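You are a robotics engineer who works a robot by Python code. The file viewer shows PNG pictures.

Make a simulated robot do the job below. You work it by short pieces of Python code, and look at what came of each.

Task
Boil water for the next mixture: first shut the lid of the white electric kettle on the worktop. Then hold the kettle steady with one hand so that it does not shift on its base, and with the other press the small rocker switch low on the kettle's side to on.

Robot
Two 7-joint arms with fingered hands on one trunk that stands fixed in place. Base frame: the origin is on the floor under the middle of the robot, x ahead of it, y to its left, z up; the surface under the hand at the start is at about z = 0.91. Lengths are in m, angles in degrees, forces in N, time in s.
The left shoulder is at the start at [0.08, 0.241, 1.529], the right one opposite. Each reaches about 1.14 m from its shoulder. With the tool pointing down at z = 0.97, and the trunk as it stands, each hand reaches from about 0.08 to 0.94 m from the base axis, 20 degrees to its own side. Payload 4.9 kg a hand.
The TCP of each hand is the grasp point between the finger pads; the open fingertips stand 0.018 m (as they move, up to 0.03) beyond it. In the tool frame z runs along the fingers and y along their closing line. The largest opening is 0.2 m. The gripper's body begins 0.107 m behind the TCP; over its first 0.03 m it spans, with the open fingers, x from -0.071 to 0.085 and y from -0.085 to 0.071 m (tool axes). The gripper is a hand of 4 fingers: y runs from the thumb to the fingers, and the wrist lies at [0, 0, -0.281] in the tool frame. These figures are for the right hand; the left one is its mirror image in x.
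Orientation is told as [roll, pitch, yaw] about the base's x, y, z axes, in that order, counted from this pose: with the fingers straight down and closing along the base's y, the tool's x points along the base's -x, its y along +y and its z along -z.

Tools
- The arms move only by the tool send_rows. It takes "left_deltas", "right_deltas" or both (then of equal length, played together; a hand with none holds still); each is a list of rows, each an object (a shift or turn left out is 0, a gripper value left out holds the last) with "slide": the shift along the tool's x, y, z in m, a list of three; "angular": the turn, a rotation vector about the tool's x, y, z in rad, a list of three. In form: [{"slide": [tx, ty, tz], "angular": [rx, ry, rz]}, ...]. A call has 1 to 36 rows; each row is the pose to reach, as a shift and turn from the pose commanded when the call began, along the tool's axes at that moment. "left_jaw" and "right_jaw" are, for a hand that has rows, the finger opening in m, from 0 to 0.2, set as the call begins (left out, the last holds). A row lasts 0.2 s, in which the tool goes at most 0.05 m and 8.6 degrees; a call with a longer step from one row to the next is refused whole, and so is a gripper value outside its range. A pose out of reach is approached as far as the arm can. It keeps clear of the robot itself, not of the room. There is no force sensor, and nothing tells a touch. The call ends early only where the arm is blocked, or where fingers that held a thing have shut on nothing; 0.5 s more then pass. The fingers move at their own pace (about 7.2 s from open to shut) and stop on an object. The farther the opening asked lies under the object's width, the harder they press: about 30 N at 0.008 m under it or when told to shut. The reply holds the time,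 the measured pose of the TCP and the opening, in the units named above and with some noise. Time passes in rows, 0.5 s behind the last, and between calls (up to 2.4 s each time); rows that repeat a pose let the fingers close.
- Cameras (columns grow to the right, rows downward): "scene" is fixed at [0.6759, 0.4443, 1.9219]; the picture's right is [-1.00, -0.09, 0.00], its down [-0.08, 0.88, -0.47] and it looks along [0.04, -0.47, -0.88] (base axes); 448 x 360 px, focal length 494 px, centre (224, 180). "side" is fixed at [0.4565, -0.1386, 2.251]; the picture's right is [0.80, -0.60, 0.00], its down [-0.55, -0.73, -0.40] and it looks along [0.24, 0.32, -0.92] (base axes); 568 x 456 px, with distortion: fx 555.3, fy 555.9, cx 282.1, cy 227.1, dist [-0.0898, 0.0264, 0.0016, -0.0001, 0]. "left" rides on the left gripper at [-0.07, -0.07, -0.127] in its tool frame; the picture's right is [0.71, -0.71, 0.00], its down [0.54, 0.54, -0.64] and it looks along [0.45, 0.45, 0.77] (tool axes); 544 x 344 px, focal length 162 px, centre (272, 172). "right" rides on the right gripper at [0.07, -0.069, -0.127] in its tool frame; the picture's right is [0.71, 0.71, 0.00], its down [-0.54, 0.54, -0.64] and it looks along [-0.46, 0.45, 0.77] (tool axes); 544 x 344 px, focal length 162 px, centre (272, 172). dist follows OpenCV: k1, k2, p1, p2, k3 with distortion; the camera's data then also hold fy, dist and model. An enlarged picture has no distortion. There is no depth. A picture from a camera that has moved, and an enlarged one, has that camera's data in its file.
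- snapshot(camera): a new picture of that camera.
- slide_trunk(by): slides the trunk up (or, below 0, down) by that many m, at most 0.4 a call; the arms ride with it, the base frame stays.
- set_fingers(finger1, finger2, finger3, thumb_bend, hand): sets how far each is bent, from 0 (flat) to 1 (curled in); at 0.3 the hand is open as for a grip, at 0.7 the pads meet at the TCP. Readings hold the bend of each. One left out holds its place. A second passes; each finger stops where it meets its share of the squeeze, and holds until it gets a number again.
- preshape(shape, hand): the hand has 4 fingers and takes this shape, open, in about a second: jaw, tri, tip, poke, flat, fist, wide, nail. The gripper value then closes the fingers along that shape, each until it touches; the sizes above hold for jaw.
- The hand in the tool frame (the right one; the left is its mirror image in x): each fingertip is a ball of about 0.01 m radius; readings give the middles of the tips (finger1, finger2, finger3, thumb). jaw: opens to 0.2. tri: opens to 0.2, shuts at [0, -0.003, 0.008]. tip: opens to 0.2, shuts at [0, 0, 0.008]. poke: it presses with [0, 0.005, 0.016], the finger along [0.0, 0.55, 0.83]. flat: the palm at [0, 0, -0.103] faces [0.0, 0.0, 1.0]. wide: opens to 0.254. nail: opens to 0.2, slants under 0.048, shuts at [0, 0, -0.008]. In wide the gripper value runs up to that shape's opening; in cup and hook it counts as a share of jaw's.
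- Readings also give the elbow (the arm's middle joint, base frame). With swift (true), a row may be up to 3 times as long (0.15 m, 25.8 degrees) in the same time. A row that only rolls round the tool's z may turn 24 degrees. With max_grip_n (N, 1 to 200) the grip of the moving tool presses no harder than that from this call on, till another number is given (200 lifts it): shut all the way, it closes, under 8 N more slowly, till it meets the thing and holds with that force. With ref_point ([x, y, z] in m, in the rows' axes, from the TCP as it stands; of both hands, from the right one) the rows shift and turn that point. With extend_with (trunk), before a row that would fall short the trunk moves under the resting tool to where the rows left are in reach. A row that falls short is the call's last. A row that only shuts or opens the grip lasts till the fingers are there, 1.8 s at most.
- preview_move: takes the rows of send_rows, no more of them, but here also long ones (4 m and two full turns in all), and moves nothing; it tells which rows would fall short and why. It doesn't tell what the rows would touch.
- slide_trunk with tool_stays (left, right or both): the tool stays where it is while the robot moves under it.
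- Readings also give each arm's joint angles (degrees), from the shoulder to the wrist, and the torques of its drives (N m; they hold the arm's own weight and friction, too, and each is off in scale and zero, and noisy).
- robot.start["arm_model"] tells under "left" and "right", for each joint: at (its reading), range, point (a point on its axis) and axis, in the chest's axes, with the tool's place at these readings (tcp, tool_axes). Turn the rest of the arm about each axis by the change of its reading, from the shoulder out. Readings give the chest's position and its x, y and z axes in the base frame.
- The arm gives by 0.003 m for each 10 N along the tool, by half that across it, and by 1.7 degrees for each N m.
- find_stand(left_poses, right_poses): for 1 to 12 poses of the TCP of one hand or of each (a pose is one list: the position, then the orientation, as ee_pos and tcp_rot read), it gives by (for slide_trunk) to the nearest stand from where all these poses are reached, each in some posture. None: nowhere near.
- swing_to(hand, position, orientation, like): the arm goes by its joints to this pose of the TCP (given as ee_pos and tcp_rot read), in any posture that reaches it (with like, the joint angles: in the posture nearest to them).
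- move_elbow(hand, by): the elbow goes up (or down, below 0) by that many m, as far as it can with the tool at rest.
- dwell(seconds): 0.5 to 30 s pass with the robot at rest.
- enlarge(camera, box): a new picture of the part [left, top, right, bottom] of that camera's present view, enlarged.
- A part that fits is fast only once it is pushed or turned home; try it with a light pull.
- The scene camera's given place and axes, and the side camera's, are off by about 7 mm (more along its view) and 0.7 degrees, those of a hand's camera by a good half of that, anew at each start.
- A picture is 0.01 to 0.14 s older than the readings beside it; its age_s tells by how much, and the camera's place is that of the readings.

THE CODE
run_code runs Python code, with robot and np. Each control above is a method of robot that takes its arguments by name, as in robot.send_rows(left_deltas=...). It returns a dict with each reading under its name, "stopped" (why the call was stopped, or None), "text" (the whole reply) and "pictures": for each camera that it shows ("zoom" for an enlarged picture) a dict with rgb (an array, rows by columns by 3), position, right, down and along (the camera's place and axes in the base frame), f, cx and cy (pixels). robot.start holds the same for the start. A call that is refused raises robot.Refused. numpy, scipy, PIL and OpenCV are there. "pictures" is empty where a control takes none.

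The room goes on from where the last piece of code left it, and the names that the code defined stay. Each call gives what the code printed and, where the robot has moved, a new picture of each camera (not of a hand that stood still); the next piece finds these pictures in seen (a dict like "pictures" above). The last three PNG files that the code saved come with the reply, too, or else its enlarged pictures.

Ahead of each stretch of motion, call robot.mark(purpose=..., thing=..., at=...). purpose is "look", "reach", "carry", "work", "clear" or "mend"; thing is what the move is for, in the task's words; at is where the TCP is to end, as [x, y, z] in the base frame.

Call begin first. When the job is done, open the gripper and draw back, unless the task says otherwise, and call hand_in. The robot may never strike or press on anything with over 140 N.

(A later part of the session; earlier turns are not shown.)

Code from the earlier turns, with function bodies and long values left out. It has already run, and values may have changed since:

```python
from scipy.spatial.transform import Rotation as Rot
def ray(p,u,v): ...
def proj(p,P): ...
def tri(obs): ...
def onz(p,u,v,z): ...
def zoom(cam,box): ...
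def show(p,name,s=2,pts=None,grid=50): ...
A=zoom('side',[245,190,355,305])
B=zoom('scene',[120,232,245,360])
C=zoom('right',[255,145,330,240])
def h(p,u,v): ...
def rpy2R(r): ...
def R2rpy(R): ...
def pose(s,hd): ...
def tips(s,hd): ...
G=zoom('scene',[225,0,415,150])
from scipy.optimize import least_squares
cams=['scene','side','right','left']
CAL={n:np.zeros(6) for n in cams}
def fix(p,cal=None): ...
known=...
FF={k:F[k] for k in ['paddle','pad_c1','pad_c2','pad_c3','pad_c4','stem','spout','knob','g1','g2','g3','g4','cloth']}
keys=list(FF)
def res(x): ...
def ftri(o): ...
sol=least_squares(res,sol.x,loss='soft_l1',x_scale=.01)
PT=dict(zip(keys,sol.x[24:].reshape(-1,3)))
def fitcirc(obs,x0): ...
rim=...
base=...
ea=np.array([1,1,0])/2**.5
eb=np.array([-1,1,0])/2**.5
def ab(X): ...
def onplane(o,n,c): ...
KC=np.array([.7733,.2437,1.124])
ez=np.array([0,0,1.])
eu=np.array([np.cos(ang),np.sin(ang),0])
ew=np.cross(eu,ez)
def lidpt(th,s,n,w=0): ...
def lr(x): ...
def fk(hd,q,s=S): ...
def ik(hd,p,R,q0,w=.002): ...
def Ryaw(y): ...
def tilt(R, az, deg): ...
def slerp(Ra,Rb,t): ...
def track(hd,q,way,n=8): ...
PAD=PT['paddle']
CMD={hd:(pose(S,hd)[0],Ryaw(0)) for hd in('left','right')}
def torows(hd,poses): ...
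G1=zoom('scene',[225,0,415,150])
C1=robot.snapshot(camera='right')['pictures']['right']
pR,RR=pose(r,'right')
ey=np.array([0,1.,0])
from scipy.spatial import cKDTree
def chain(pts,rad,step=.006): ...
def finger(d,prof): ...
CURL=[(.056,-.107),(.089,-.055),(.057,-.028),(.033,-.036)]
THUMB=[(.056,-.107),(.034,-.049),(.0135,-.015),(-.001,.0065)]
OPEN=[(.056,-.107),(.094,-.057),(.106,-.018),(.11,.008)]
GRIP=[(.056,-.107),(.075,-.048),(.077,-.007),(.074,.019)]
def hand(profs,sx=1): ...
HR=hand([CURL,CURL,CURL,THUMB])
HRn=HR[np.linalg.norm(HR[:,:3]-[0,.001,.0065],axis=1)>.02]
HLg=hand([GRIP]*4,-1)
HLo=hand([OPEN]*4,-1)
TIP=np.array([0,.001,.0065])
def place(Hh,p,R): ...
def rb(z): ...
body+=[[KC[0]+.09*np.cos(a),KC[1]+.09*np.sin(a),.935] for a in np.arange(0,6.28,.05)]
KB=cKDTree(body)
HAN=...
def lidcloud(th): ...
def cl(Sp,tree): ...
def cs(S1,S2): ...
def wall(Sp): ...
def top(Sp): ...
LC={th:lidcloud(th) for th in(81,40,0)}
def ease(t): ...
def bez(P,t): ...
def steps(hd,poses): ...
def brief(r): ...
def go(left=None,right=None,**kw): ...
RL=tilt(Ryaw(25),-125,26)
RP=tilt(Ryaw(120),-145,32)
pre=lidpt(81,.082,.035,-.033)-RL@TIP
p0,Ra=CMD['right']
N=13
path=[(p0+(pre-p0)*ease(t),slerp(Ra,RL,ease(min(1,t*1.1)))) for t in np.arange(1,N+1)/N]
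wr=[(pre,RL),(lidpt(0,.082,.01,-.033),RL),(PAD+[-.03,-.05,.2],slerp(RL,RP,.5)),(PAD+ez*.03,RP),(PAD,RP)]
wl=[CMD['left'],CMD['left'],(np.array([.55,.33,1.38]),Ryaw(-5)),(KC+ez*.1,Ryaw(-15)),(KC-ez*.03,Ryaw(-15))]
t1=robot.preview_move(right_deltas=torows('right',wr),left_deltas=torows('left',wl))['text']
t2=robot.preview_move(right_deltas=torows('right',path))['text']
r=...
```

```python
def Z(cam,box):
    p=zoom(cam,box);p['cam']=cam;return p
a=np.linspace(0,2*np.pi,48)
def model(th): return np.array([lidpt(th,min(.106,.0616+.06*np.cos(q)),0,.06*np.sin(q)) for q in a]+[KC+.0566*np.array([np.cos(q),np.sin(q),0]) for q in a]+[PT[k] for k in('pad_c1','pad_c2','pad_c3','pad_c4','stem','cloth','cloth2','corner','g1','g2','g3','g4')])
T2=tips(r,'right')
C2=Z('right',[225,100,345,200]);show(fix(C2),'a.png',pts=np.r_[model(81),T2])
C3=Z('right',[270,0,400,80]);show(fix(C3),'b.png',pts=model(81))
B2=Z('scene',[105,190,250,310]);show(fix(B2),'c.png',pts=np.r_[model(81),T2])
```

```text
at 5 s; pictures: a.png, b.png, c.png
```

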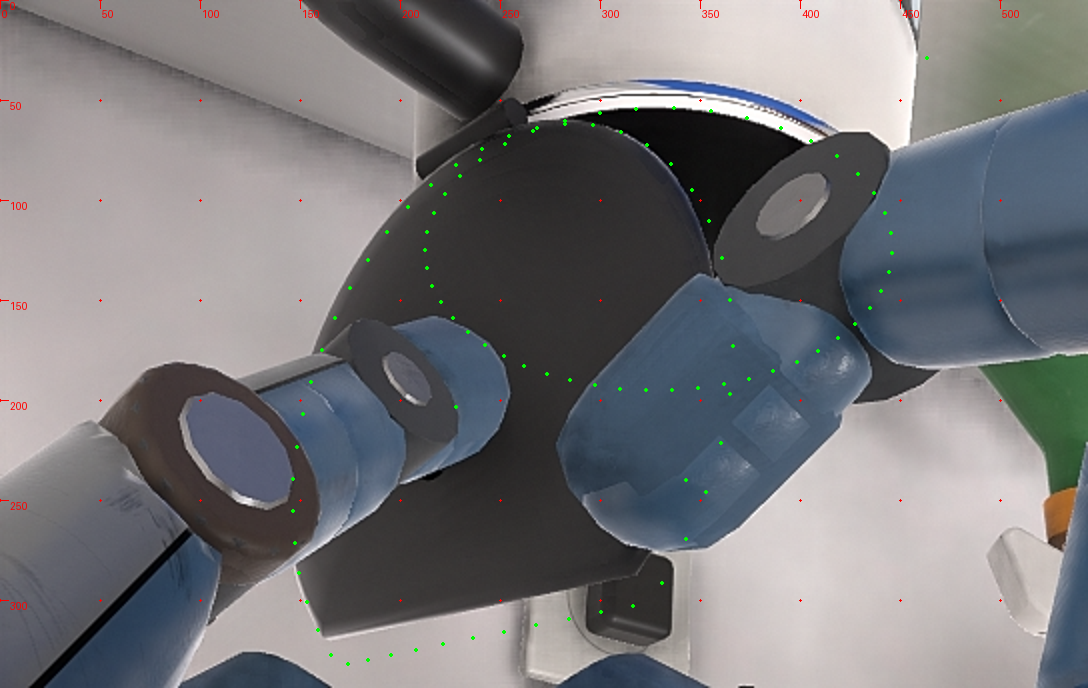

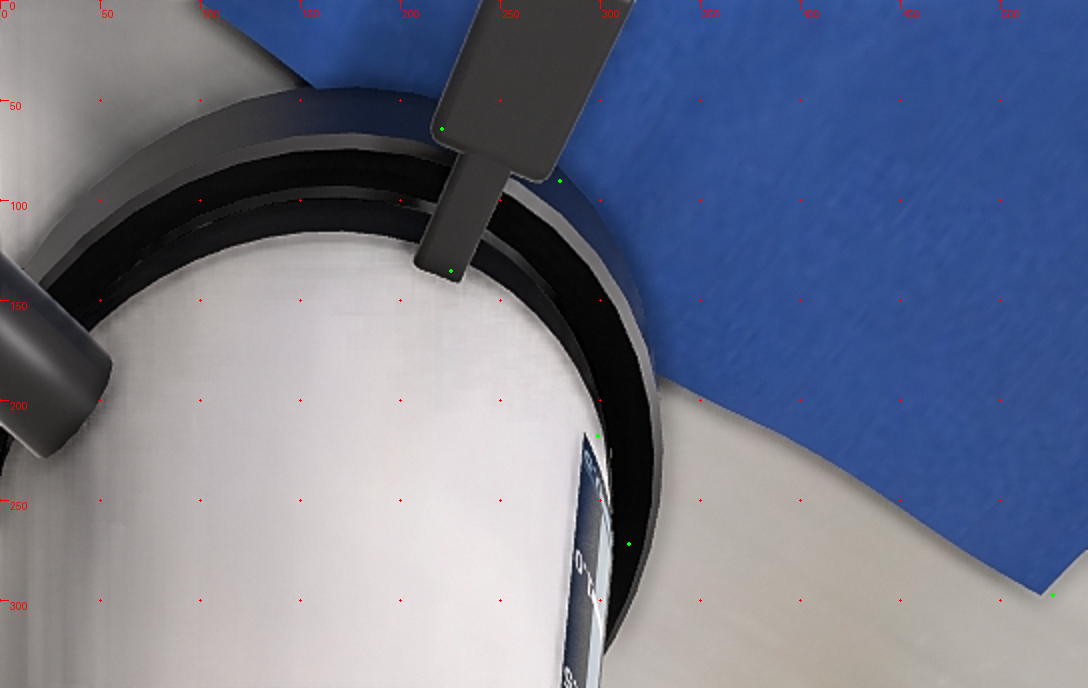

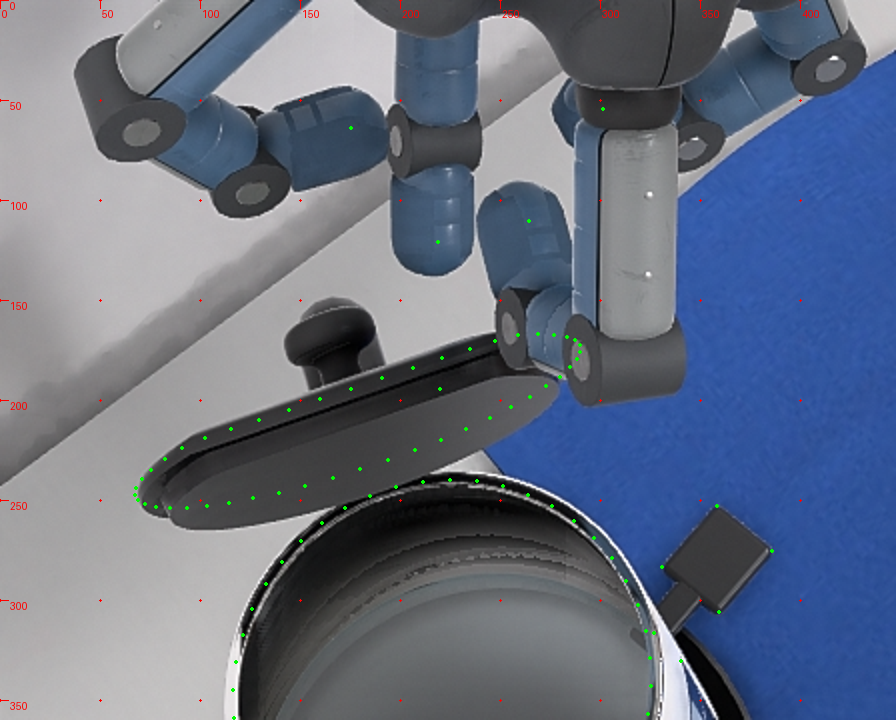

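```python
FF['pad_c4']=FF['pad_c4']+[h(C3,433,135)];FF['pad_c3']=FF['pad_c3']+[h(C3,548,181)];FF['stem']=FF['stem']+[h(C3,437,273)]
FF['cloth2']=FF['cloth2']+[h(C3,1041,595)];FF['g4']=FF['g4']+[h(C3,585,433)]
FF['hn']=[h(A,674,403),h(C,477,408),h(C2,515,112)];FF['hf']=[h(A,720,317),h(C,451,441),h(C2,428,168)]
FF['chn']=[h(A,588,290),h(C,557,580),h(C2,637,577)];FF['chf']=[h(A,735,47),h(B,180,172),h(C2,328,636)]
FF['cloth3']=FF['cloth3']+[h(C1,737,126)]
known+=[(T2[3],h(B2,432,237)),(T2[2],h(B2,348,126)),(T2[1],h(B2,520,220))]
def bundle():
    global keys,sol,PT
    keys=list(FF);X0=np.array([ftri(FF[k])[0] for k in keys])
    sol=least_squares(res,np.r_[np.concatenate([CAL[n] for n in cams]),X0.ravel()],loss='soft_l1',x_scale=.01)
    for i,n in enumerate(cams):
        CAL[n]=sol.x[6*i:6*i+6];print(n,CAL[n][:3].round(4),np.degrees(CAL[n][3:]).round(2))
    print('max res',np.sort(np.abs(res(sol.x)))[-6:])
    PT=dict(zip(keys,sol.x[24:].reshape(-1,3)))
    for k in PT: print(k,PT[k].round(4))
bundle()
rim2=rim+[h(C2,660,103),h(C2,560,112),h(C2,760,117),h(C2,820,138)]
print('rim',fitcirc(rim2,[.775,.25,1.12,.06]));print('base',fitcirc(base+[h(C3,350,134),h(C3,150,175),h(C3,600,255),h(C3,655,440)],[.775,.25,.93,.09]))
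```

```text
scene [-0.0036 -0.0002 -0.0047] [ 0.37  0.13 -0.07]
side [-0.0001 -0.0028  0.001 ] [-0.26  0.1  -0.03]
right [ 0.0028  0.0032 -0.0039] [-0.11 -0.15  0.02]
left [-0.0038 -0.001   0.0024] [ 0.1  -0.34 -0.35]
max res [2.5776 2.5837 2.8519 2.9948 3.2107 3.4041]
paddle [0.7068 0.1518 0.9535]
pad_c1 [0.6888 0.1481 0.9545]
pad_c2 [0.7086 0.1335 0.9521]
pad_c3 [0.7045 0.17   0.9543]
pad_c4 [0.7246 0.1563 0.9527]
stem [0.7261 0.1794 0.952 ]
spout [0.7397 0.3173 1.1226]
knob [0.8049 0.1778 1.2033]
g1 [0.7065 0.2406 1.0717]
g2 [0.7113 0.2192 1.0728]
g3 [0.6925 0.2374 0.9673]
g4 [0.6992 0.2128 0.9647]
cloth [0.8129 0.088  0.9164]
corner [1.0829 0.2563 0.9131]
cloth2 [0.5871 0.3179 0.9163]
cloth3 [0.3536 0.0948 0.9178]
cloth4 [ 0.5784 -0.1336  0.9184]
drain [0.1944 0.7576 0.7394]
hn [0.7853 0.1793 1.1278]
hf [0.811  0.1924 1.1256]
chn [0.7577 0.1889 1.2273]
chf [0.8304 0.2162 1.2278]
rim (array([0.7738, 0.2436, 1.123 , 0.0567]), np.float64(0.0019527600492144567))
base (array([0.7711, 0.2437, 0.9312, 0.0894]), np.float64(0.0041939351897423705))
at 5 s; pictures: none, as the robot has not moved
```

```python
KC=np.array([.7735,.2436,1.123]);HG=np.array([.799,.1865,1.1265]);PAD=PT['paddle'];TIP=np.array([.0003,.0003,.008])
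t0=CMD['right'][0]+RL@TIP-HG
r0=np.hypot(t0@eu,t0[2]);a0=np.degrees(np.arctan2(t0[2],t0@eu));w0=t0@ew
r1=np.hypot(.079,.011);a1=np.degrees(np.arctan2(.011,.079))
N=17
path=[(lidpt(a0+(a1-a0)*ease(t),r0+(r1-r0)*min(1,ease(t)*4),0,w0)-RL@TIP,RL) for t in np.arange(1,N+1)/N]
print(r0,a0,w0,steps('right',path),path[-1][0]+RL@TIP)
t2=robot.preview_move(right_deltas=torows('right',path))['text'];print(t2)
if t2.startswith('every'):
    robot.mark(purpose='work',thing='lid of the white electric kettle',at=path[-1][0].round(3).tolist())
    r=go(right=path)
    T3=tips(r,'right');print(T3)
    C4=Z('right',[200,90,350,220]);show(fix(C4),'a.png',pts=np.r_[model(0),T3])
    B3=Z('scene',[120,240,250,360]);show(fix(B3),'b.png',pts=np.r_[model(0),T3])
```

```text
0.08920313163087744 104.52989268886245 -0.03179543696716143 (np.float64(0.0124), np.float64(0.0)) [0.7368 0.2447 1.1375]
every row is in reach
right fingertips at the last pose, as now bent (base frame): [[0.694, 0.215, 1.165], [0.707, 0.257, 1.187], [0.752, 0.239, 1.192], [0.735, 0.244, 1.137]]
stopped None t 9.2
left [0.4864 0.3324 1.428 ] [-0.1, 0.0, 0.0] err [ 0.0002 -0.0002  0.0001] [-0.1  0.   0. ] grip 0.1998 
  q [-52.4, 108.8, 72.4, 128.5, 64.6, 91.4, -169.2] tq [0.34, 21.85, -12.38, -4.97, -0.01, 0.04, -0.05] elbow [0.3646, -0.0684, 1.6832] 
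  tips [[-0.1103, 0.0008, 0.0087], [0.0001, 0.1102, 0.008], [0.1102, 0.0, 0.0074], [-0.0004, -0.1096, 0.0079]]
right [0.7338 0.2392 1.1474] [14.0, -22.2, 22.1] err [-0.0014 -0.0024  0.0027] [ 0.21  0.21 -0.07] grip 0.0 
  q [-73.3, 75.7, 88.8, 82.3, 128.2, 78.2, 53.4] tq [-0.77, 30.1, -11.05, 5.31, 0.74, -0.38, 0.02] elbow [0.2455, 0.1614, 1.4178] 
  tips [[0.0343, 0.0006, -0.038], [0.0011, 0.0352, -0.0388], [-0.0338, -0.0002, -0.0384], [0.0006, 0.0035, 0.0056]]
chest [0.0067, 0.0008, 1.5277]
[[0.6947 0.214  1.1687]
 [0.7074 0.2552 1.1897]
 [0.7533 0.2369 1.1946]
 [0.7331 0.244  1.1429]]
at 9 s; pictures: scene, right, side, a.png, b.png
```

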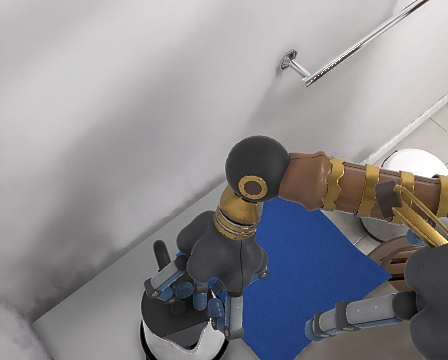

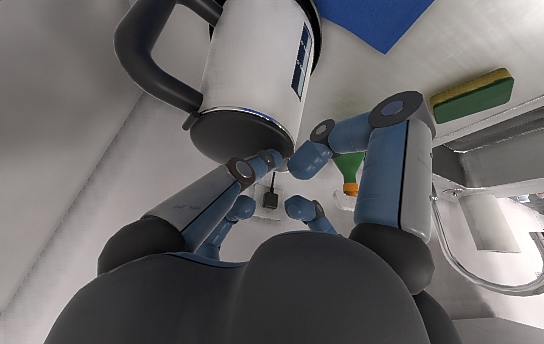

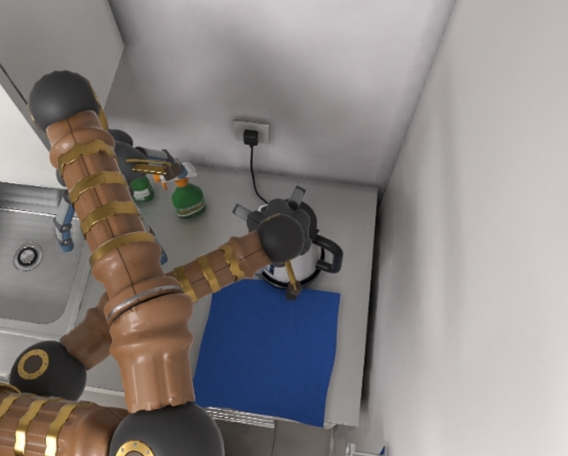

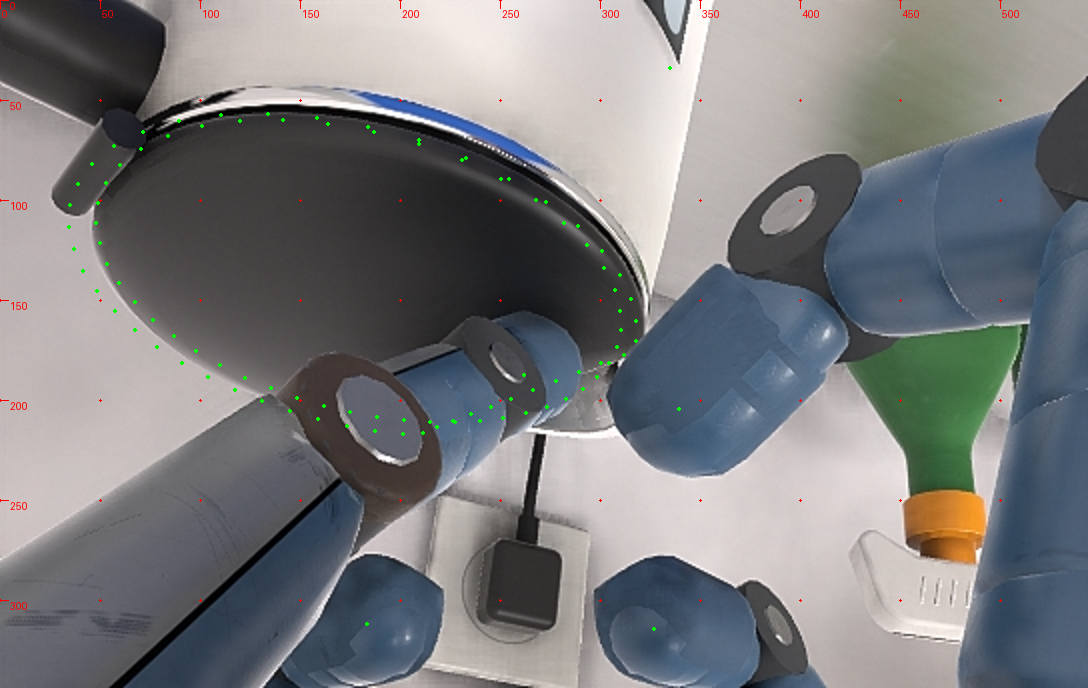

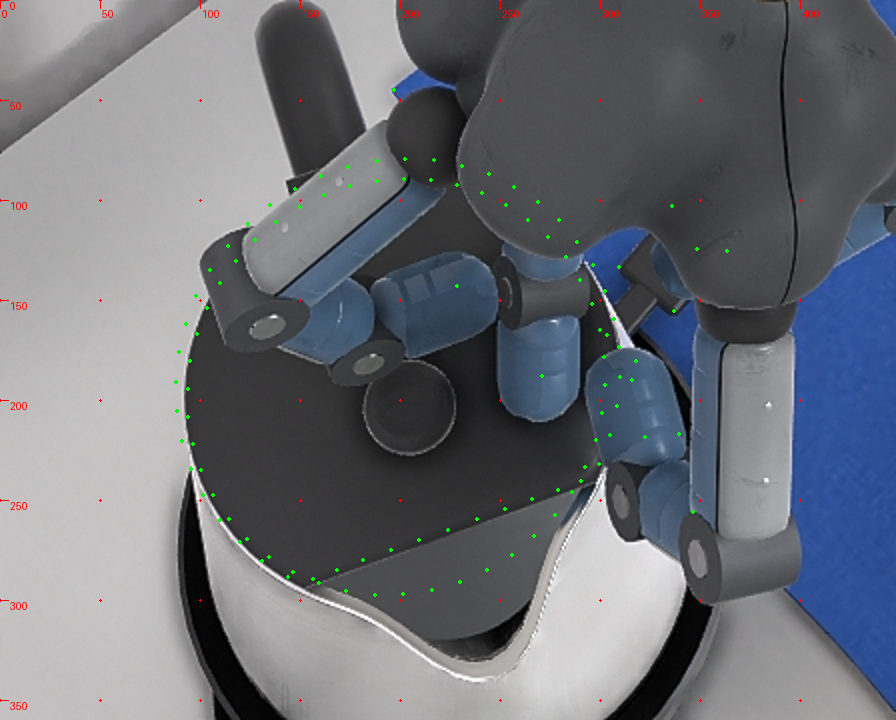

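```python
er=np.r_[(PAD-KC)[:2],0];er/=np.linalg.norm(er)
WAIT=PAD+ez*.036+er*.014
tipa=CMD['right'][0]+RL@TIP
N=27
def rot2(prof,deg):
    a=np.radians(deg);b=np.array(prof[0]);return [tuple(b+np.array([[np.cos(a),-np.sin(a)],[np.sin(a),np.cos(a)]])@(np.array(p)-b)) for p in prof]
print(rot2(OPEN,9.6))
HLm=hand([rot2(OPEN,9.6)]*4,-1)
RG=Ryaw(-15);GP=np.r_[KC[:2],1.095]
pl0,Rl0=CMD['left']
pr=[];pl=[]
for i in range(1,N+1):
    t=ease(min(1,i/21))
    R=slerp(RL,RP,ease(np.clip((i-1)/19,0,1)))
    pr.append((bez([tipa,tipa+[-.02,-.02,.10],np.array([.63,.10,1.17]),WAIT+er*.035+ez*.07,WAIT],t)-R@TIP,R))
    t=ease(np.clip((i-6)/21,0,1))
    pl.append((bez([pl0,np.array([.66,.33,1.37]),GP+ez*.21,GP+ez*.11,GP],t),slerp(Rl0,RG,np.clip((t-.1)/.65,0,1))))
print(steps('right',pr),steps('left',pl))
for i,(a_,b_) in enumerate(zip(pr,pl)):
    Sr=place(HR,*a_);Sl=place(HLm,*b_)
    print(i+1,a_[0],'R lid %.3f body %.3f han %.3f wall %.3f top %.3f| L lid %.3f body %.3f han %.3f wall %.3f| LR %.3f'%(cl(Sr,LC[0]),cl(Sr,KB),cs(Sr,HAN),wall(Sr),top(Sr),cl(Sl,LC[0]),cl(Sl,KB),cs(Sl,HAN),wall(Sl),cs(Sl,Sr)))
print(robot.preview_move(right_deltas=torows('right',pr+[(PAD-RP@TIP,RP)]),left_deltas=torows('left',pl+[pl[-1]]))['text'])
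```

```text
[(np.float64(0.056), np.float64(-0.107)), (np.float64(0.08512941207287408), np.float64(-0.051362985771262866)), (np.float64(0.09045738339579215), np.float64(-0.010907915364919946)), (np.float64(0.0900653801294555), np.float64(0.015395056585777583))]
(np.float64(0.0234), np.float64(8.09)) (np.float64(0.0373), np.float64(1.72))
1 [0.7347 0.2412 1.1469] R lid -0.001 body 0.018 han 0.061 wall 0.167 top 0.212| L lid 0.311 body 0.318 han 0.379 wall 0.291| LR 0.139
2 [0.7332 0.2396 1.1531] R lid 0.006 body 0.022 han 0.065 wall 0.167 top 0.219| L lid 0.311 body 0.318 han 0.379 wall 0.291| LR 0.137
3 [0.7303 0.2363 1.1622] R lid 0.015 body 0.028 han 0.072 wall 0.168 top 0.228| L lid 0.311 body 0.318 han 0.379 wall 0.291| LR 0.135
4 [0.7257 0.2307 1.1723] R lid 0.025 body 0.035 han 0.079 wall 0.169 top 0.238| L lid 0.311 body 0.318 han 0.379 wall 0.291| LR 0.129
5 [0.7191 0.2222 1.1815] R lid 0.034 body 0.043 han 0.086 wall 0.162 top 0.247| L lid 0.311 body 0.318 han 0.379 wall 0.291| LR 0.123
6 [0.7107 0.2106 1.1878] R lid 0.041 body 0.050 han 0.093 wall 0.153 top 0.253| L lid 0.311 body 0.318 han 0.379 wall 0.291| LR 0.121
7 [0.7011 0.1965 1.1897] R lid 0.047 body 0.056 han 0.099 wall 0.143 top 0.255| L lid 0.308 body 0.316 han 0.376 wall 0.288| LR 0.121
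8 [0.6912 0.1808 1.1861] R lid 0.052 body 0.061 han 0.105 wall 0.133 top 0.251| L lid 0.300 body 0.307 han 0.367 wall 0.281| LR 0.113
9 [0.6821 0.1648 1.1768] R lid 0.059 body 0.065 han 0.109 wall 0.122 top 0.242| L lid 0.285 body 0.294 han 0.352 wall 0.269| LR 0.105
10 [0.6749 0.1501 1.1622] R lid 0.066 body 0.071 han 0.113 wall 0.113 top 0.227| L lid 0.266 body 0.277 han 0.333 wall 0.253| LR 0.100
11 [0.6704 0.1379 1.1434] R lid 0.071 body 0.076 han 0.115 wall 0.105 top 0.208| L lid 0.243 body 0.257 han 0.309 wall 0.236| LR 0.100
12 [0.6689 0.1291 1.1218] R lid 0.066 body 0.072 han 0.117 wall 0.099 top 0.187| L lid 0.218 body 0.237 han 0.282 wall 0.217| LR 0.101
13 [0.6702 0.124  1.099 ] R lid 0.067 body 0.070 han 0.115 wall 0.096 top 0.164| L lid 0.193 body 0.217 han 0.254 wall 0.200| LR 0.102
14 [0.6735 0.1224 1.0765] R lid 0.072 body 0.070 han 0.112 wall 0.095 top 0.141| L lid 0.169 body 0.200 han 0.225 wall 0.184| LR 0.103
15 [0.6781 0.1234 1.0557] R lid 0.079 body 0.068 han 0.105 wall 0.096 top 0.121| L lid 0.146 body 0.179 han 0.197 wall 0.170| LR 0.101
16 [0.6829 0.1261 1.0375] R lid 0.079 body 0.063 han 0.100 wall 0.098 top 0.102| L lid 0.125 body 0.156 han 0.170 wall 0.159| LR 0.097
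17 [0.6873 0.1297 1.0225] R lid 0.076 body 0.055 han 0.097 wall 0.101 top 0.087| L lid 0.106 body 0.130 han 0.144 wall 0.142| LR 0.090
18 [0.6909 0.1332 1.0109] R lid 0.072 body 0.049 han 0.095 wall 0.104 top 0.075| L lid 0.090 body 0.104 han 0.120 wall 0.127| LR 0.081
19 [0.6933 0.136  1.0028] R lid 0.070 body 0.044 han 0.094 wall 0.107 top 0.067| L lid 0.070 body 0.079 han 0.097 wall 0.116| LR 0.069
20 [0.6948 0.1378 0.998 ] R lid 0.069 body 0.041 han 0.093 wall 0.108 top 0.062| L lid 0.047 body 0.056 han 0.074 wall 0.109| LR 0.057
21 [0.6952 0.1385 0.9965] R lid 0.068 body 0.040 han 0.093 wall 0.108 top 0.060| L lid 0.028 body 0.036 han 0.055 wall 0.105| LR 0.048
22 [0.6952 0.1385 0.9965] R lid 0.068 body 0.040 han 0.093 wall 0.108 top 0.060| L lid 0.018 body 0.022 han 0.041 wall 0.103| LR 0.043
23 [0.6952 0.1385 0.9965] R lid 0.068 body 0.040 han 0.093 wall 0.108 top 0.060| L lid 0.018 body 0.019 han 0.035 wall 0.102| LR 0.040
24 [0.6952 0.1385 0.9965] R lid 0.068 body 0.040 han 0.093 wall 0.108 top 0.060| L lid 0.016 body 0.017 han 0.034 wall 0.102| LR 0.037
25 [0.6952 0.1385 0.9965] R lid 0.068 body 0.040 han 0.093 wall 0.108 top 0.060| L lid 0.015 body 0.015 han 0.034 wall 0.102| LR 0.035
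26 [0.6952 0.1385 0.9965] R lid 0.068 body 0.040 han 0.093 wall 0.108 top 0.060| L lid 0.014 body 0.014 han 0.033 wall 0.102| LR 0.033
27 [0.6952 0.1385 0.9965] R lid 0.068 body 0.040 han 0.093 wall 0.108 top 0.060| L lid 0.013 body 0.014 han 0.033 wall 0.102| LR 0.033
every row is in reach
left fingertips at the last pose, as now bent (base frame): [[0.878, 0.213, 1.088], [0.8, 0.348, 1.088], [0.666, 0.27, 1.088], [0.743, 0.135, 1.088]]
right fingertips at the last pose, as now bent (base frame): [[0.702, 0.108, 0.99], [0.658, 0.123, 0.974], [0.667, 0.166, 0.994], [0.701, 0.15, 0.953]]
at 9 s; pictures: scene, side
```

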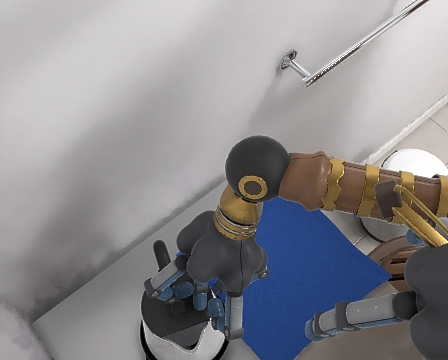

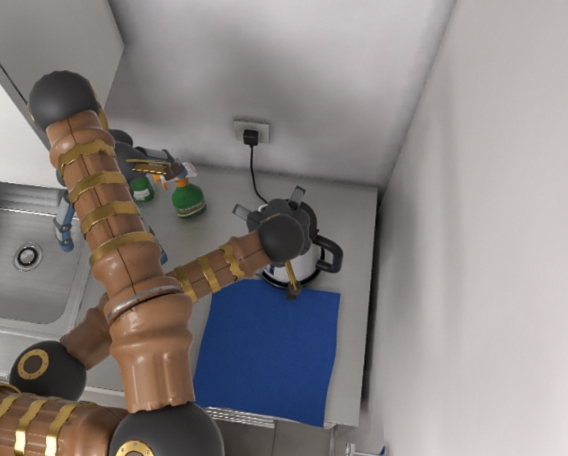

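```python
HV=np.r_[KC[:2],1.195]
N=23;pr2=pr[:N];pl=[]
for i in range(1,N+1):
    t=ease(np.clip((i-5)/18,0,1))
    pl.append((bez([pl0,np.array([.64,.33,1.38]),HV+ez*.11,HV],t),slerp(Rl0,RG,np.clip((t-.1)/.9,0,1))))
print(steps('right',pr2),steps('left',pl),min(cs(place(HR,*a_),place(HLo,*b_)) for a_,b_ in zip(pr2,pl)),min(cl(place(HLm,*b_),LC[81]) for b_ in pl))
t2=robot.preview_move(right_deltas=torows('right',pr2),left_deltas=torows('left',pl))['text'];print(t2)
if t2.startswith('every'):
    robot.mark(purpose='reach',thing='white electric kettle',at=HV.round(3).tolist())
    r=go(left=pl,right=pr2,left_jaw=.17)
    T4=np.r_[tips(r,'right'),tips(r,'left')];print(T4)
    C5=Z('right',[215,100,345,200]);show(fix(C5),'a.png',pts=np.r_[model(0),T4])
    L1=Z('left',[180,60,364,200]);show(fix(L1),'b.png',pts=np.r_[model(0),T4])
    B4=Z('scene',[110,220,290,360]);show(fix(B4),'c.png',pts=np.r_[model(0),T4])
```

```text
(np.float64(0.0234), np.float64(8.09)) (np.float64(0.0371), np.float64(1.45)) 0.05227160470301985 -0.0018610248377108844
every row is in reach
left fingertips at the last pose, as now bent (base frame): [[0.878, 0.213, 1.188], [0.8, 0.348, 1.188], [0.666, 0.27, 1.188], [0.743, 0.135, 1.188]]
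right fingertips at the last pose, as now bent (base frame): [[0.694, 0.097, 1.026], [0.65, 0.111, 1.01], [0.658, 0.155, 1.03], [0.693, 0.138, 0.989]]
stopped None t 14.9
left [0.7714 0.2415 1.1946] [0.1, 0.2, -14.9] err [-0.0021 -0.0021 -0.0004] [0.15 0.17 0.1 ] grip 0.1692 
  q [-40.6, 91.2, 97.7, 85.6, 88.2, 82.3, -149.7] tq [0.77, 34.15, -15.94, -0.44, -0.04, 0.1, 0.17] elbow [0.4476, -0.023, 1.531] 
  tips [[-0.0951, -0.0003, 0.0082], [-0.0006, 0.0952, 0.0087], [0.0953, -0.0006, 0.0081], [-0.0008, -0.0949, 0.0084]]
right [0.6923 0.1381 0.996 ] [-32.0, -2.7, 120.8] err [-0.0029 -0.0004 -0.0005] [ 0.1  -0.06  0.04] grip 0.0 
  q [-83.9, 40.1, 80.8, 96.2, 159.5, 75.1, -33.9] tq [-0.18, 21.38, -8.77, 13.75, 0.84, -1.16, -0.01] elbow [0.1506, 0.0452, 1.1907] 
  tips [[0.0343, 0.0006, -0.038], [0.0011, 0.0352, -0.0388], [-0.0338, -0.0002, -0.0384], [0.0003, 0.0005, 0.0083]]
chest [0.0074, 0.0011, 1.528]
[[0.6929 0.0968 1.0263]
 [0.6499 0.1108 1.0102]
 [0.6585 0.1554 1.0302]
 [0.6957 0.1402 0.9887]
 [0.8632 0.2168 1.1861]
 [0.7964 0.3334 1.1861]
 [0.6791 0.2654 1.1868]
 [0.7477 0.1496 1.186 ]]
at 15 s; pictures: scene, right, left, side, a.png, b.png, c.png
```

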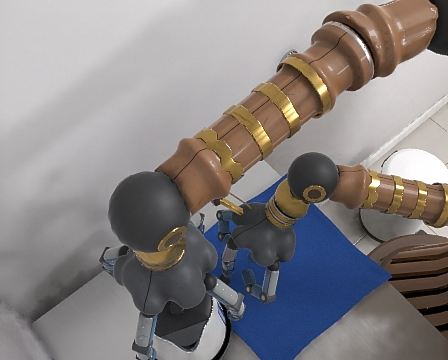

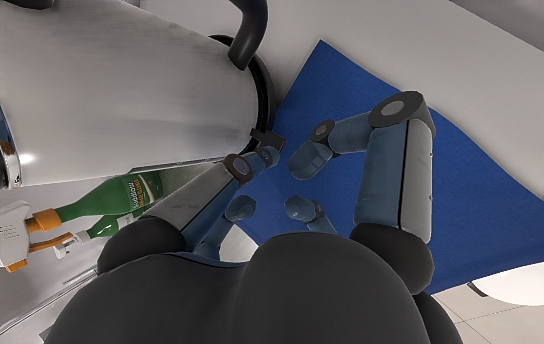

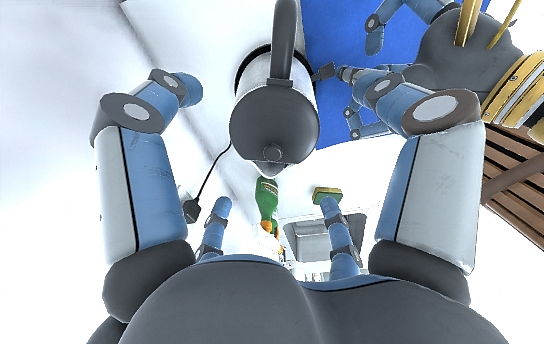

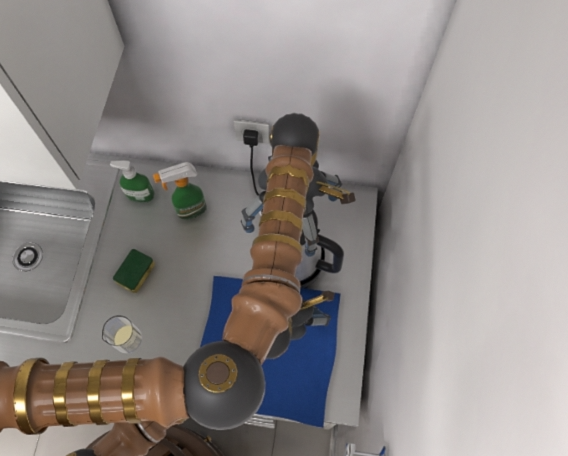

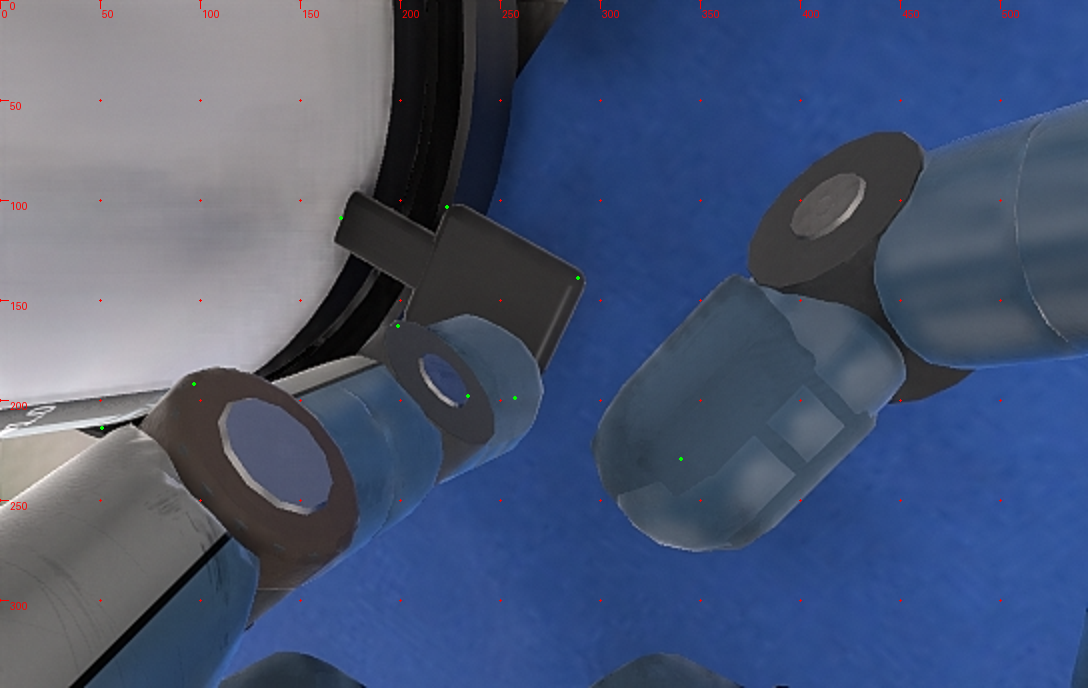

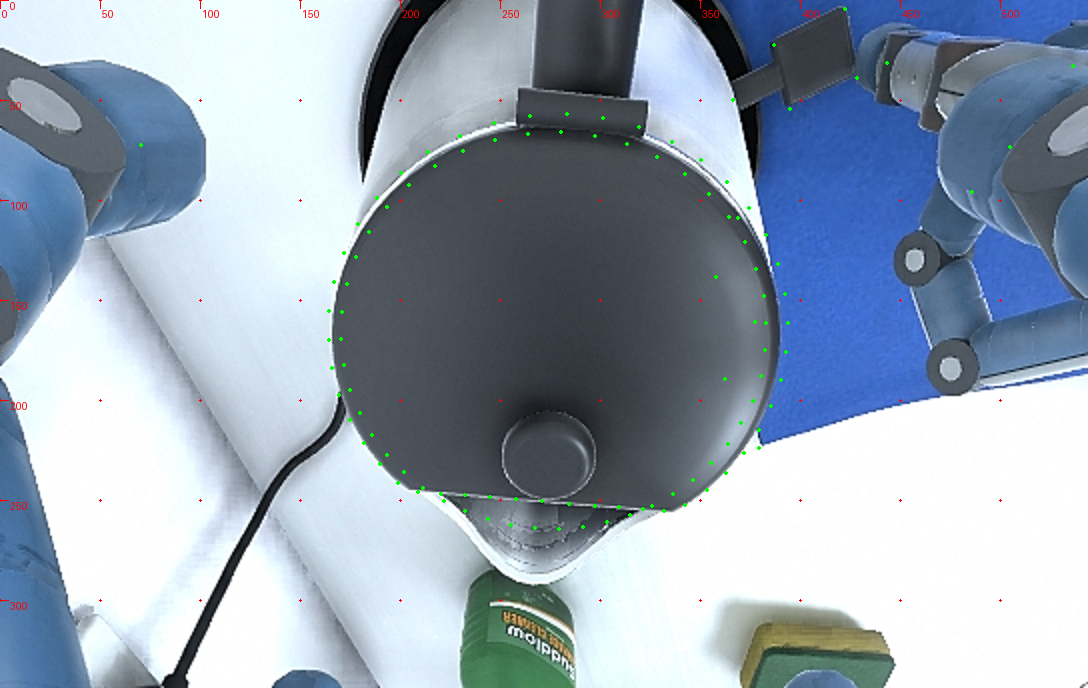

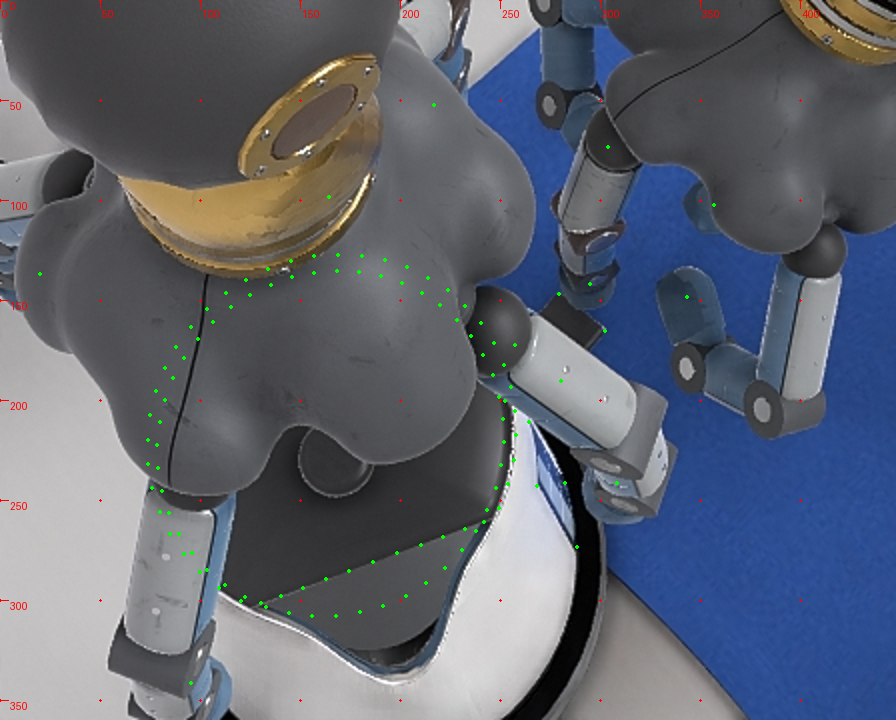

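```python
s_=robot.snapshot(camera='left');print(s_['text'])
pl_now=np.array(s_['left_ee_pos']) if 'left_ee_pos' in s_ else pose(r,'left')[0]
off=pl_now-CMD['left'][0];print('offset',off)
tgt=GP-np.r_[off[:2],0]*.8
p0=CMD['left'][0];N=7
path=[(p0+(tgt-p0)*ease(t),RG) for t in np.arange(1,N+1)/N]
t2=robot.preview_move(left_deltas=torows('left',path))['text'];print(t2)
if t2.startswith('every'):
    robot.mark(purpose='reach',thing='white electric kettle',at=GP.round(3).tolist())
    r=go(left=path,left_jaw=.148,max_grip_n=18)
    e=pose(r,'left')[0]-GP;print('centring',e)
    if not r['stopped'] and np.linalg.norm(e)<.003:
        r=go(left=[path[-1]],left_jaw=.11)
    T5=np.r_[tips(r,'right'),tips(r,'left')];print(T5,np.linalg.norm(T5[4:,:2]-KC[:2],axis=1))
    C6=Z('right',[215,100,345,200]);show(fix(C6),'a.png',pts=np.r_[model(0),T5])
    L2=Z('left',[100,0,444,230]);show(fix(L2),'b.png',pts=np.r_[model(0),T5])
    B5=Z('scene',[110,220,290,360]);show(fix(B5),'c.png',pts=np.r_[model(0),T5])
```

```text
taken
offset [-0.0021 -0.0021 -0.0004]
every row is in reach
left fingertips at the last pose, as now bent (base frame): [[0.865, 0.219, 1.088], [0.798, 0.335, 1.088], [0.682, 0.268, 1.088], [0.749, 0.152, 1.088]]
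stopped None t 16.7
left [0.775  0.2431 1.0947] [-0.1, 0.3, -15.1] err [-0.0002 -0.0022 -0.0003] [-0.02  0.32 -0.1 ] grip 0.1469 
  q [-38.8, 84.8, 103.0, 81.7, 93.3, 76.4, -149.0] tq [-0.41, 34.29, -14.69, 1.33, 0.13, -0.01, -0.01] elbow [0.4477, -0.0077, 1.4812] 
  tips [[-0.0839, 0.0001, 0.0075], [-0.0001, 0.0836, 0.0077], [0.0833, -0.0007, 0.0076], [-0.0003, -0.0841, 0.0093]]
right [0.6925 0.1383 0.9958] [-32.0, -2.7, 120.8] err [-0.0027 -0.0002 -0.0007] [ 0.1  -0.06  0.04] grip 0.0 
  q [-83.9, 40.1, 80.8, 96.2, 159.5, 75.1, -33.9] tq [-0.28, 21.15, -8.59, 13.92, 0.86, -1.17, 0.03] elbow [0.1506, 0.0452, 1.1907] 
  tips [[0.0343, 0.0006, -0.038], [0.0011, 0.0352, -0.0388], [-0.0338, -0.0002, -0.0384], [0.0003, 0.0005, 0.0083]]
chest [0.0077, 0.0014, 1.528]
centring [ 0.0015 -0.0005 -0.0003]
stopped None t 18.3
left [0.775  0.2431 1.0944] [0.0, 0.2, -15.2] err [-0.0002 -0.0022 -0.0006] [ 0.05  0.19 -0.2 ] grip 0.1163 
  q [-38.8, 84.8, 103.0, 81.7, 93.3, 76.3, -149.1] tq [0.26, 33.66, -15.91, 1.25, 0.11, -0.05, 0.07] elbow [0.4477, -0.0077, 1.4812] 
  tips [[-0.0674, -0.0023, 0.0075], [0.0004, 0.0672, 0.0084], [0.0715, -0.0001, 0.0081], [-0.0005, -0.0666, 0.0077]]
right [0.6925 0.1382 0.9959] [-32.0, -2.7, 120.8] err [-0.0027 -0.0003 -0.0006] [ 0.1  -0.06  0.04] grip 0.0 
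  q [-83.9, 40.1, 80.8, 96.2, 159.5, 75.1, -33.9] tq [-0.42, 20.92, -8.57, 13.92, 0.78, -1.17, 0.02] elbow [0.1506, 0.0452, 1.1907] 
  tips [[0.0343, 0.0006, -0.038], [0.0011, 0.0352, -0.0388], [-0.0338, -0.0002, -0.0384], [0.0003, 0.0005, 0.0083]]
chest [0.0076, 0.0014, 1.528]
[[0.6931 0.0969 1.0262]
 [0.6501 0.1109 1.0101]
 [0.6587 0.1555 1.0301]
 [0.6959 0.1403 0.9886]
 [0.8394 0.2232 1.0867]
 [0.7922 0.3081 1.086 ]
 [0.7059 0.2618 1.0865]
 [0.758  0.1787 1.0867]] [0.069  0.0671 0.0699 0.0667]
at 18 s; pictures: scene, left, side, a.png, b.png, c.png
```

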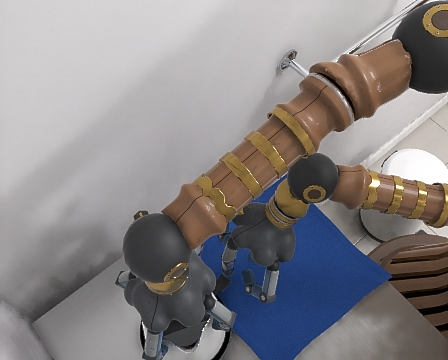

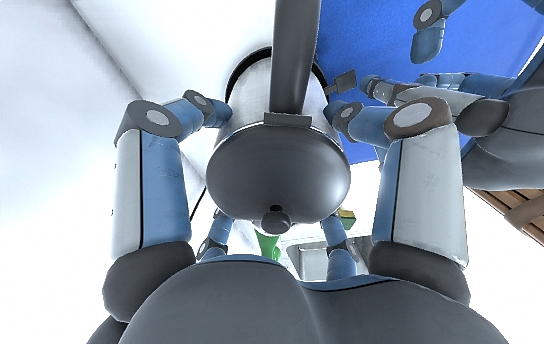

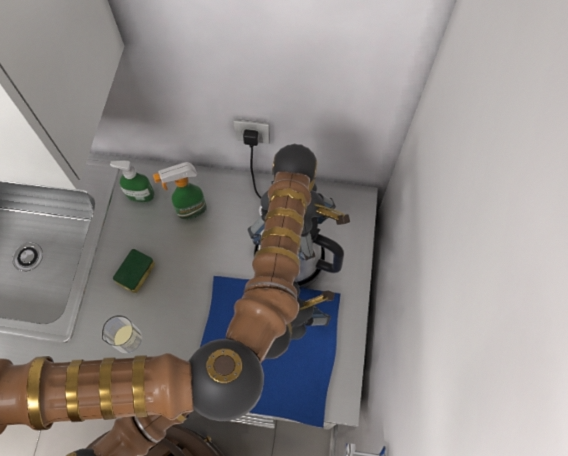

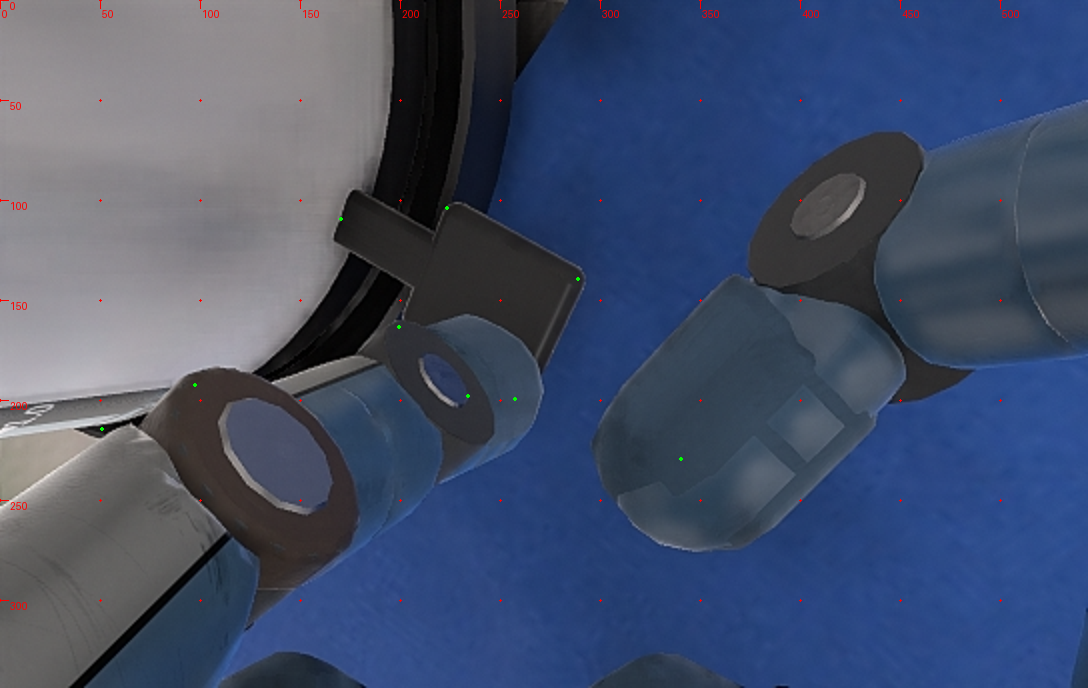

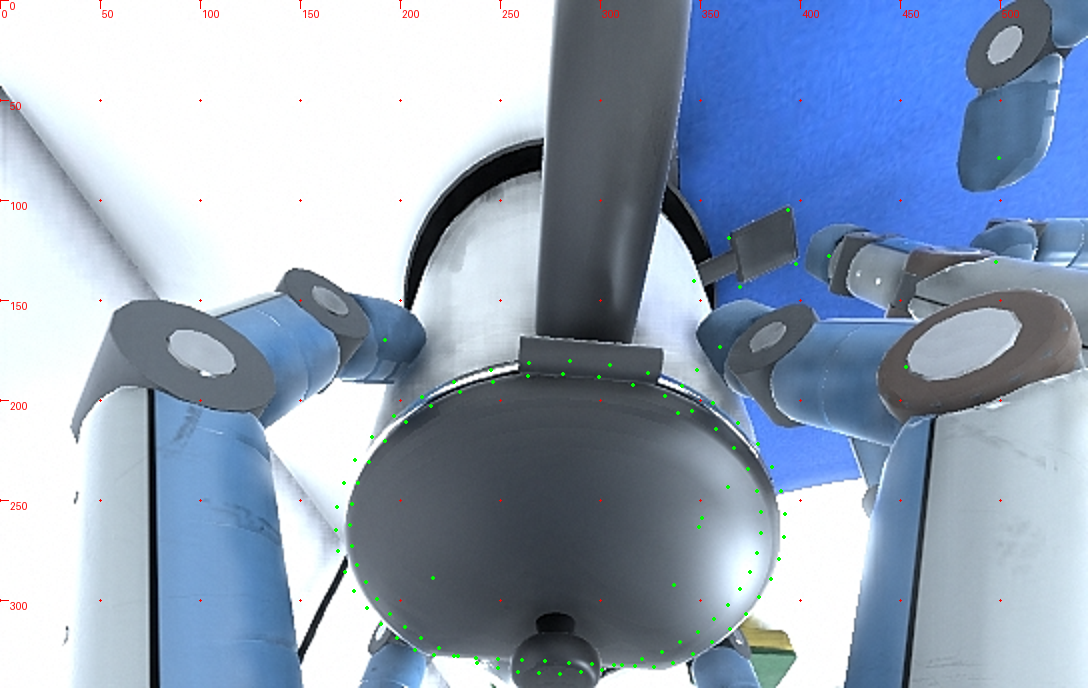

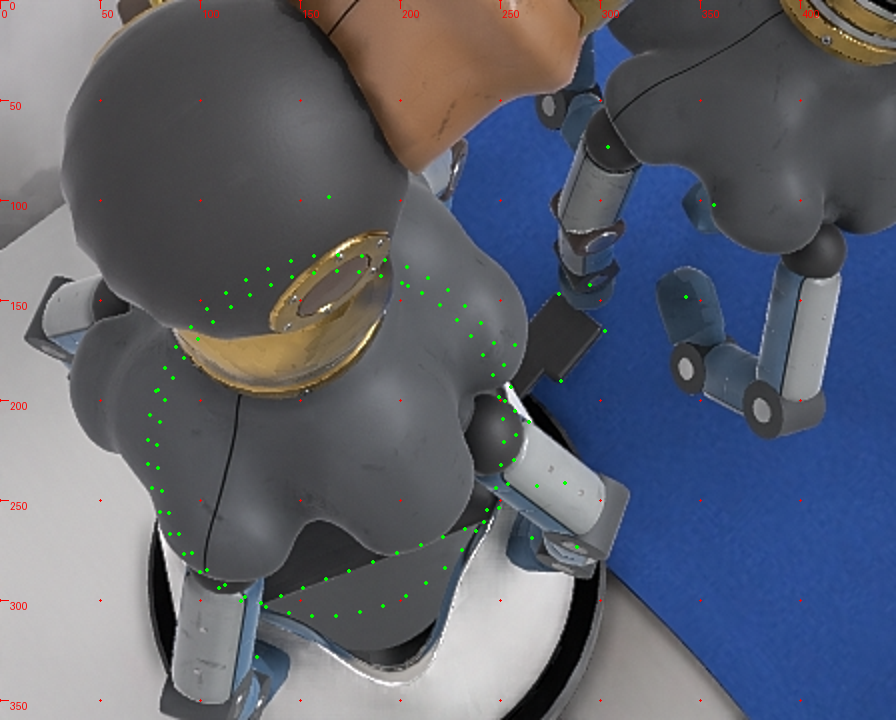

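```python
tipa=CMD['right'][0]+RP@TIP
end=np.r_[PAD[:2]+[.0015,0],.9505]
N=12
path=[(bez([tipa,np.r_[end[:2],.984],np.r_[end[:2],.968],end],ease(t))-RP@TIP,RP) for t in np.arange(1,N+1)/N]
print([np.round(p+RP@TIP,4).tolist() for p,_ in path])
Sr=place(HRn,*path[-1]);print(cl(Sr,KB),top(Sr),min(cs(place(HR,*q),place(HLg,*CMD['left'])) for q in path))
t2=robot.preview_move(right_deltas=torows('right',path+[(path[-1][0]-ez*.008,RP)]))['text'];print(t2)
if t2.startswith('every'):
    robot.mark(purpose='work',thing='rocker switch on the kettle',at=path[-1][0].round(3).tolist())
    r=go(right=path,left=[CMD['left']]*N,left_jaw=.095,max_grip_n=18)
    T6=np.r_[tips(r,'right'),tips(r,'left')];print(T6,np.linalg.norm(T6[4:,:2]-KC[:2],axis=1))
    C7=Z('right',[215,100,345,200]);show(fix(C7),'a.png',pts=np.r_[model(0),T6])
    L3=Z('left',[300,50,400,120]);show(fix(L3),'b.png',pts=np.r_[model(0),T6])
    B6=Z('scene',[110,220,290,360]);show(fix(B6),'c.png',pts=np.r_[model(0),T6])
```

```text
[[0.6991, 0.1411, 0.9892], [0.7004, 0.1426, 0.9883], [0.7023, 0.1448, 0.9864], [0.7042, 0.1471, 0.9835], [0.7059, 0.149, 0.9795], [0.7071, 0.1504, 0.9745], [0.7079, 0.1513, 0.9689], [0.7082, 0.1517, 0.9632], [0.7083, 0.1518, 0.9581], [0.7083, 0.1518, 0.954], [0.7083, 0.1518, 0.9514], [0.7083, 0.1518, 0.9505]]
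0.022251293255951977 0.02111150053977573 0.035736681483890725
every row is in reach
right fingertips at the last pose, as now bent (base frame): [[0.703, 0.108, 0.979], [0.66, 0.123, 0.963], [0.668, 0.166, 0.983], [0.706, 0.151, 0.942]]
stopped None t 21.2
left [0.7735 0.2429 1.0936] [0.2, 0.0, -15.3] err [-0.0017 -0.0024 -0.0014] [ 0.19 -0.05 -0.3 ] grip 0.1164 
  q [-38.9, 84.7, 103.0, 81.7, 93.5, 76.1, -149.1] tq [1.38, 35.29, -16.81, 0.89, 0.03, -0.35, 0.09] elbow [0.4536, -0.0077, 1.4787] 
  tips [[-0.0674, -0.0001, 0.0079], [0.0013, 0.068, 0.0076], [0.0715, -0.0001, 0.0081], [-0.0005, -0.0666, 0.0077]]
right [0.7006 0.1486 0.9598] [-32.1, -2.9, 120.7] err [-0.0043 -0.0012  0.0023] [ 0.32 -0.04 -0.07] grip 0.0 
  q [-82.3, 39.4, 80.7, 90.3, 160.4, 69.8, -33.1] tq [-0.41, 18.07, -5.74, 11.01, 0.22, -0.22, -0.01] elbow [0.1561, 0.0387, 1.1863] 
  tips [[0.0343, 0.0006, -0.038], [0.0011, 0.0352, -0.0388], [-0.0338, -0.0002, -0.0384], [-0.0005, -0.0009, 0.0093]]
chest [0.006, 0.0003, 1.5284]
[[0.7011 0.1072 0.9899]
 [0.6582 0.1213 0.9739]
 [0.6668 0.1659 0.9941]
 [0.7051 0.1523 0.9524]
 [0.8385 0.225  1.0857]
 [0.7902 0.3089 1.0862]
 [0.7045 0.2617 1.0855]
 [0.7564 0.1786 1.0857]] [0.0676 0.0674 0.0713 0.0673]
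at 21 s; pictures: scene, right, side, a.png, b.png, c.png
```

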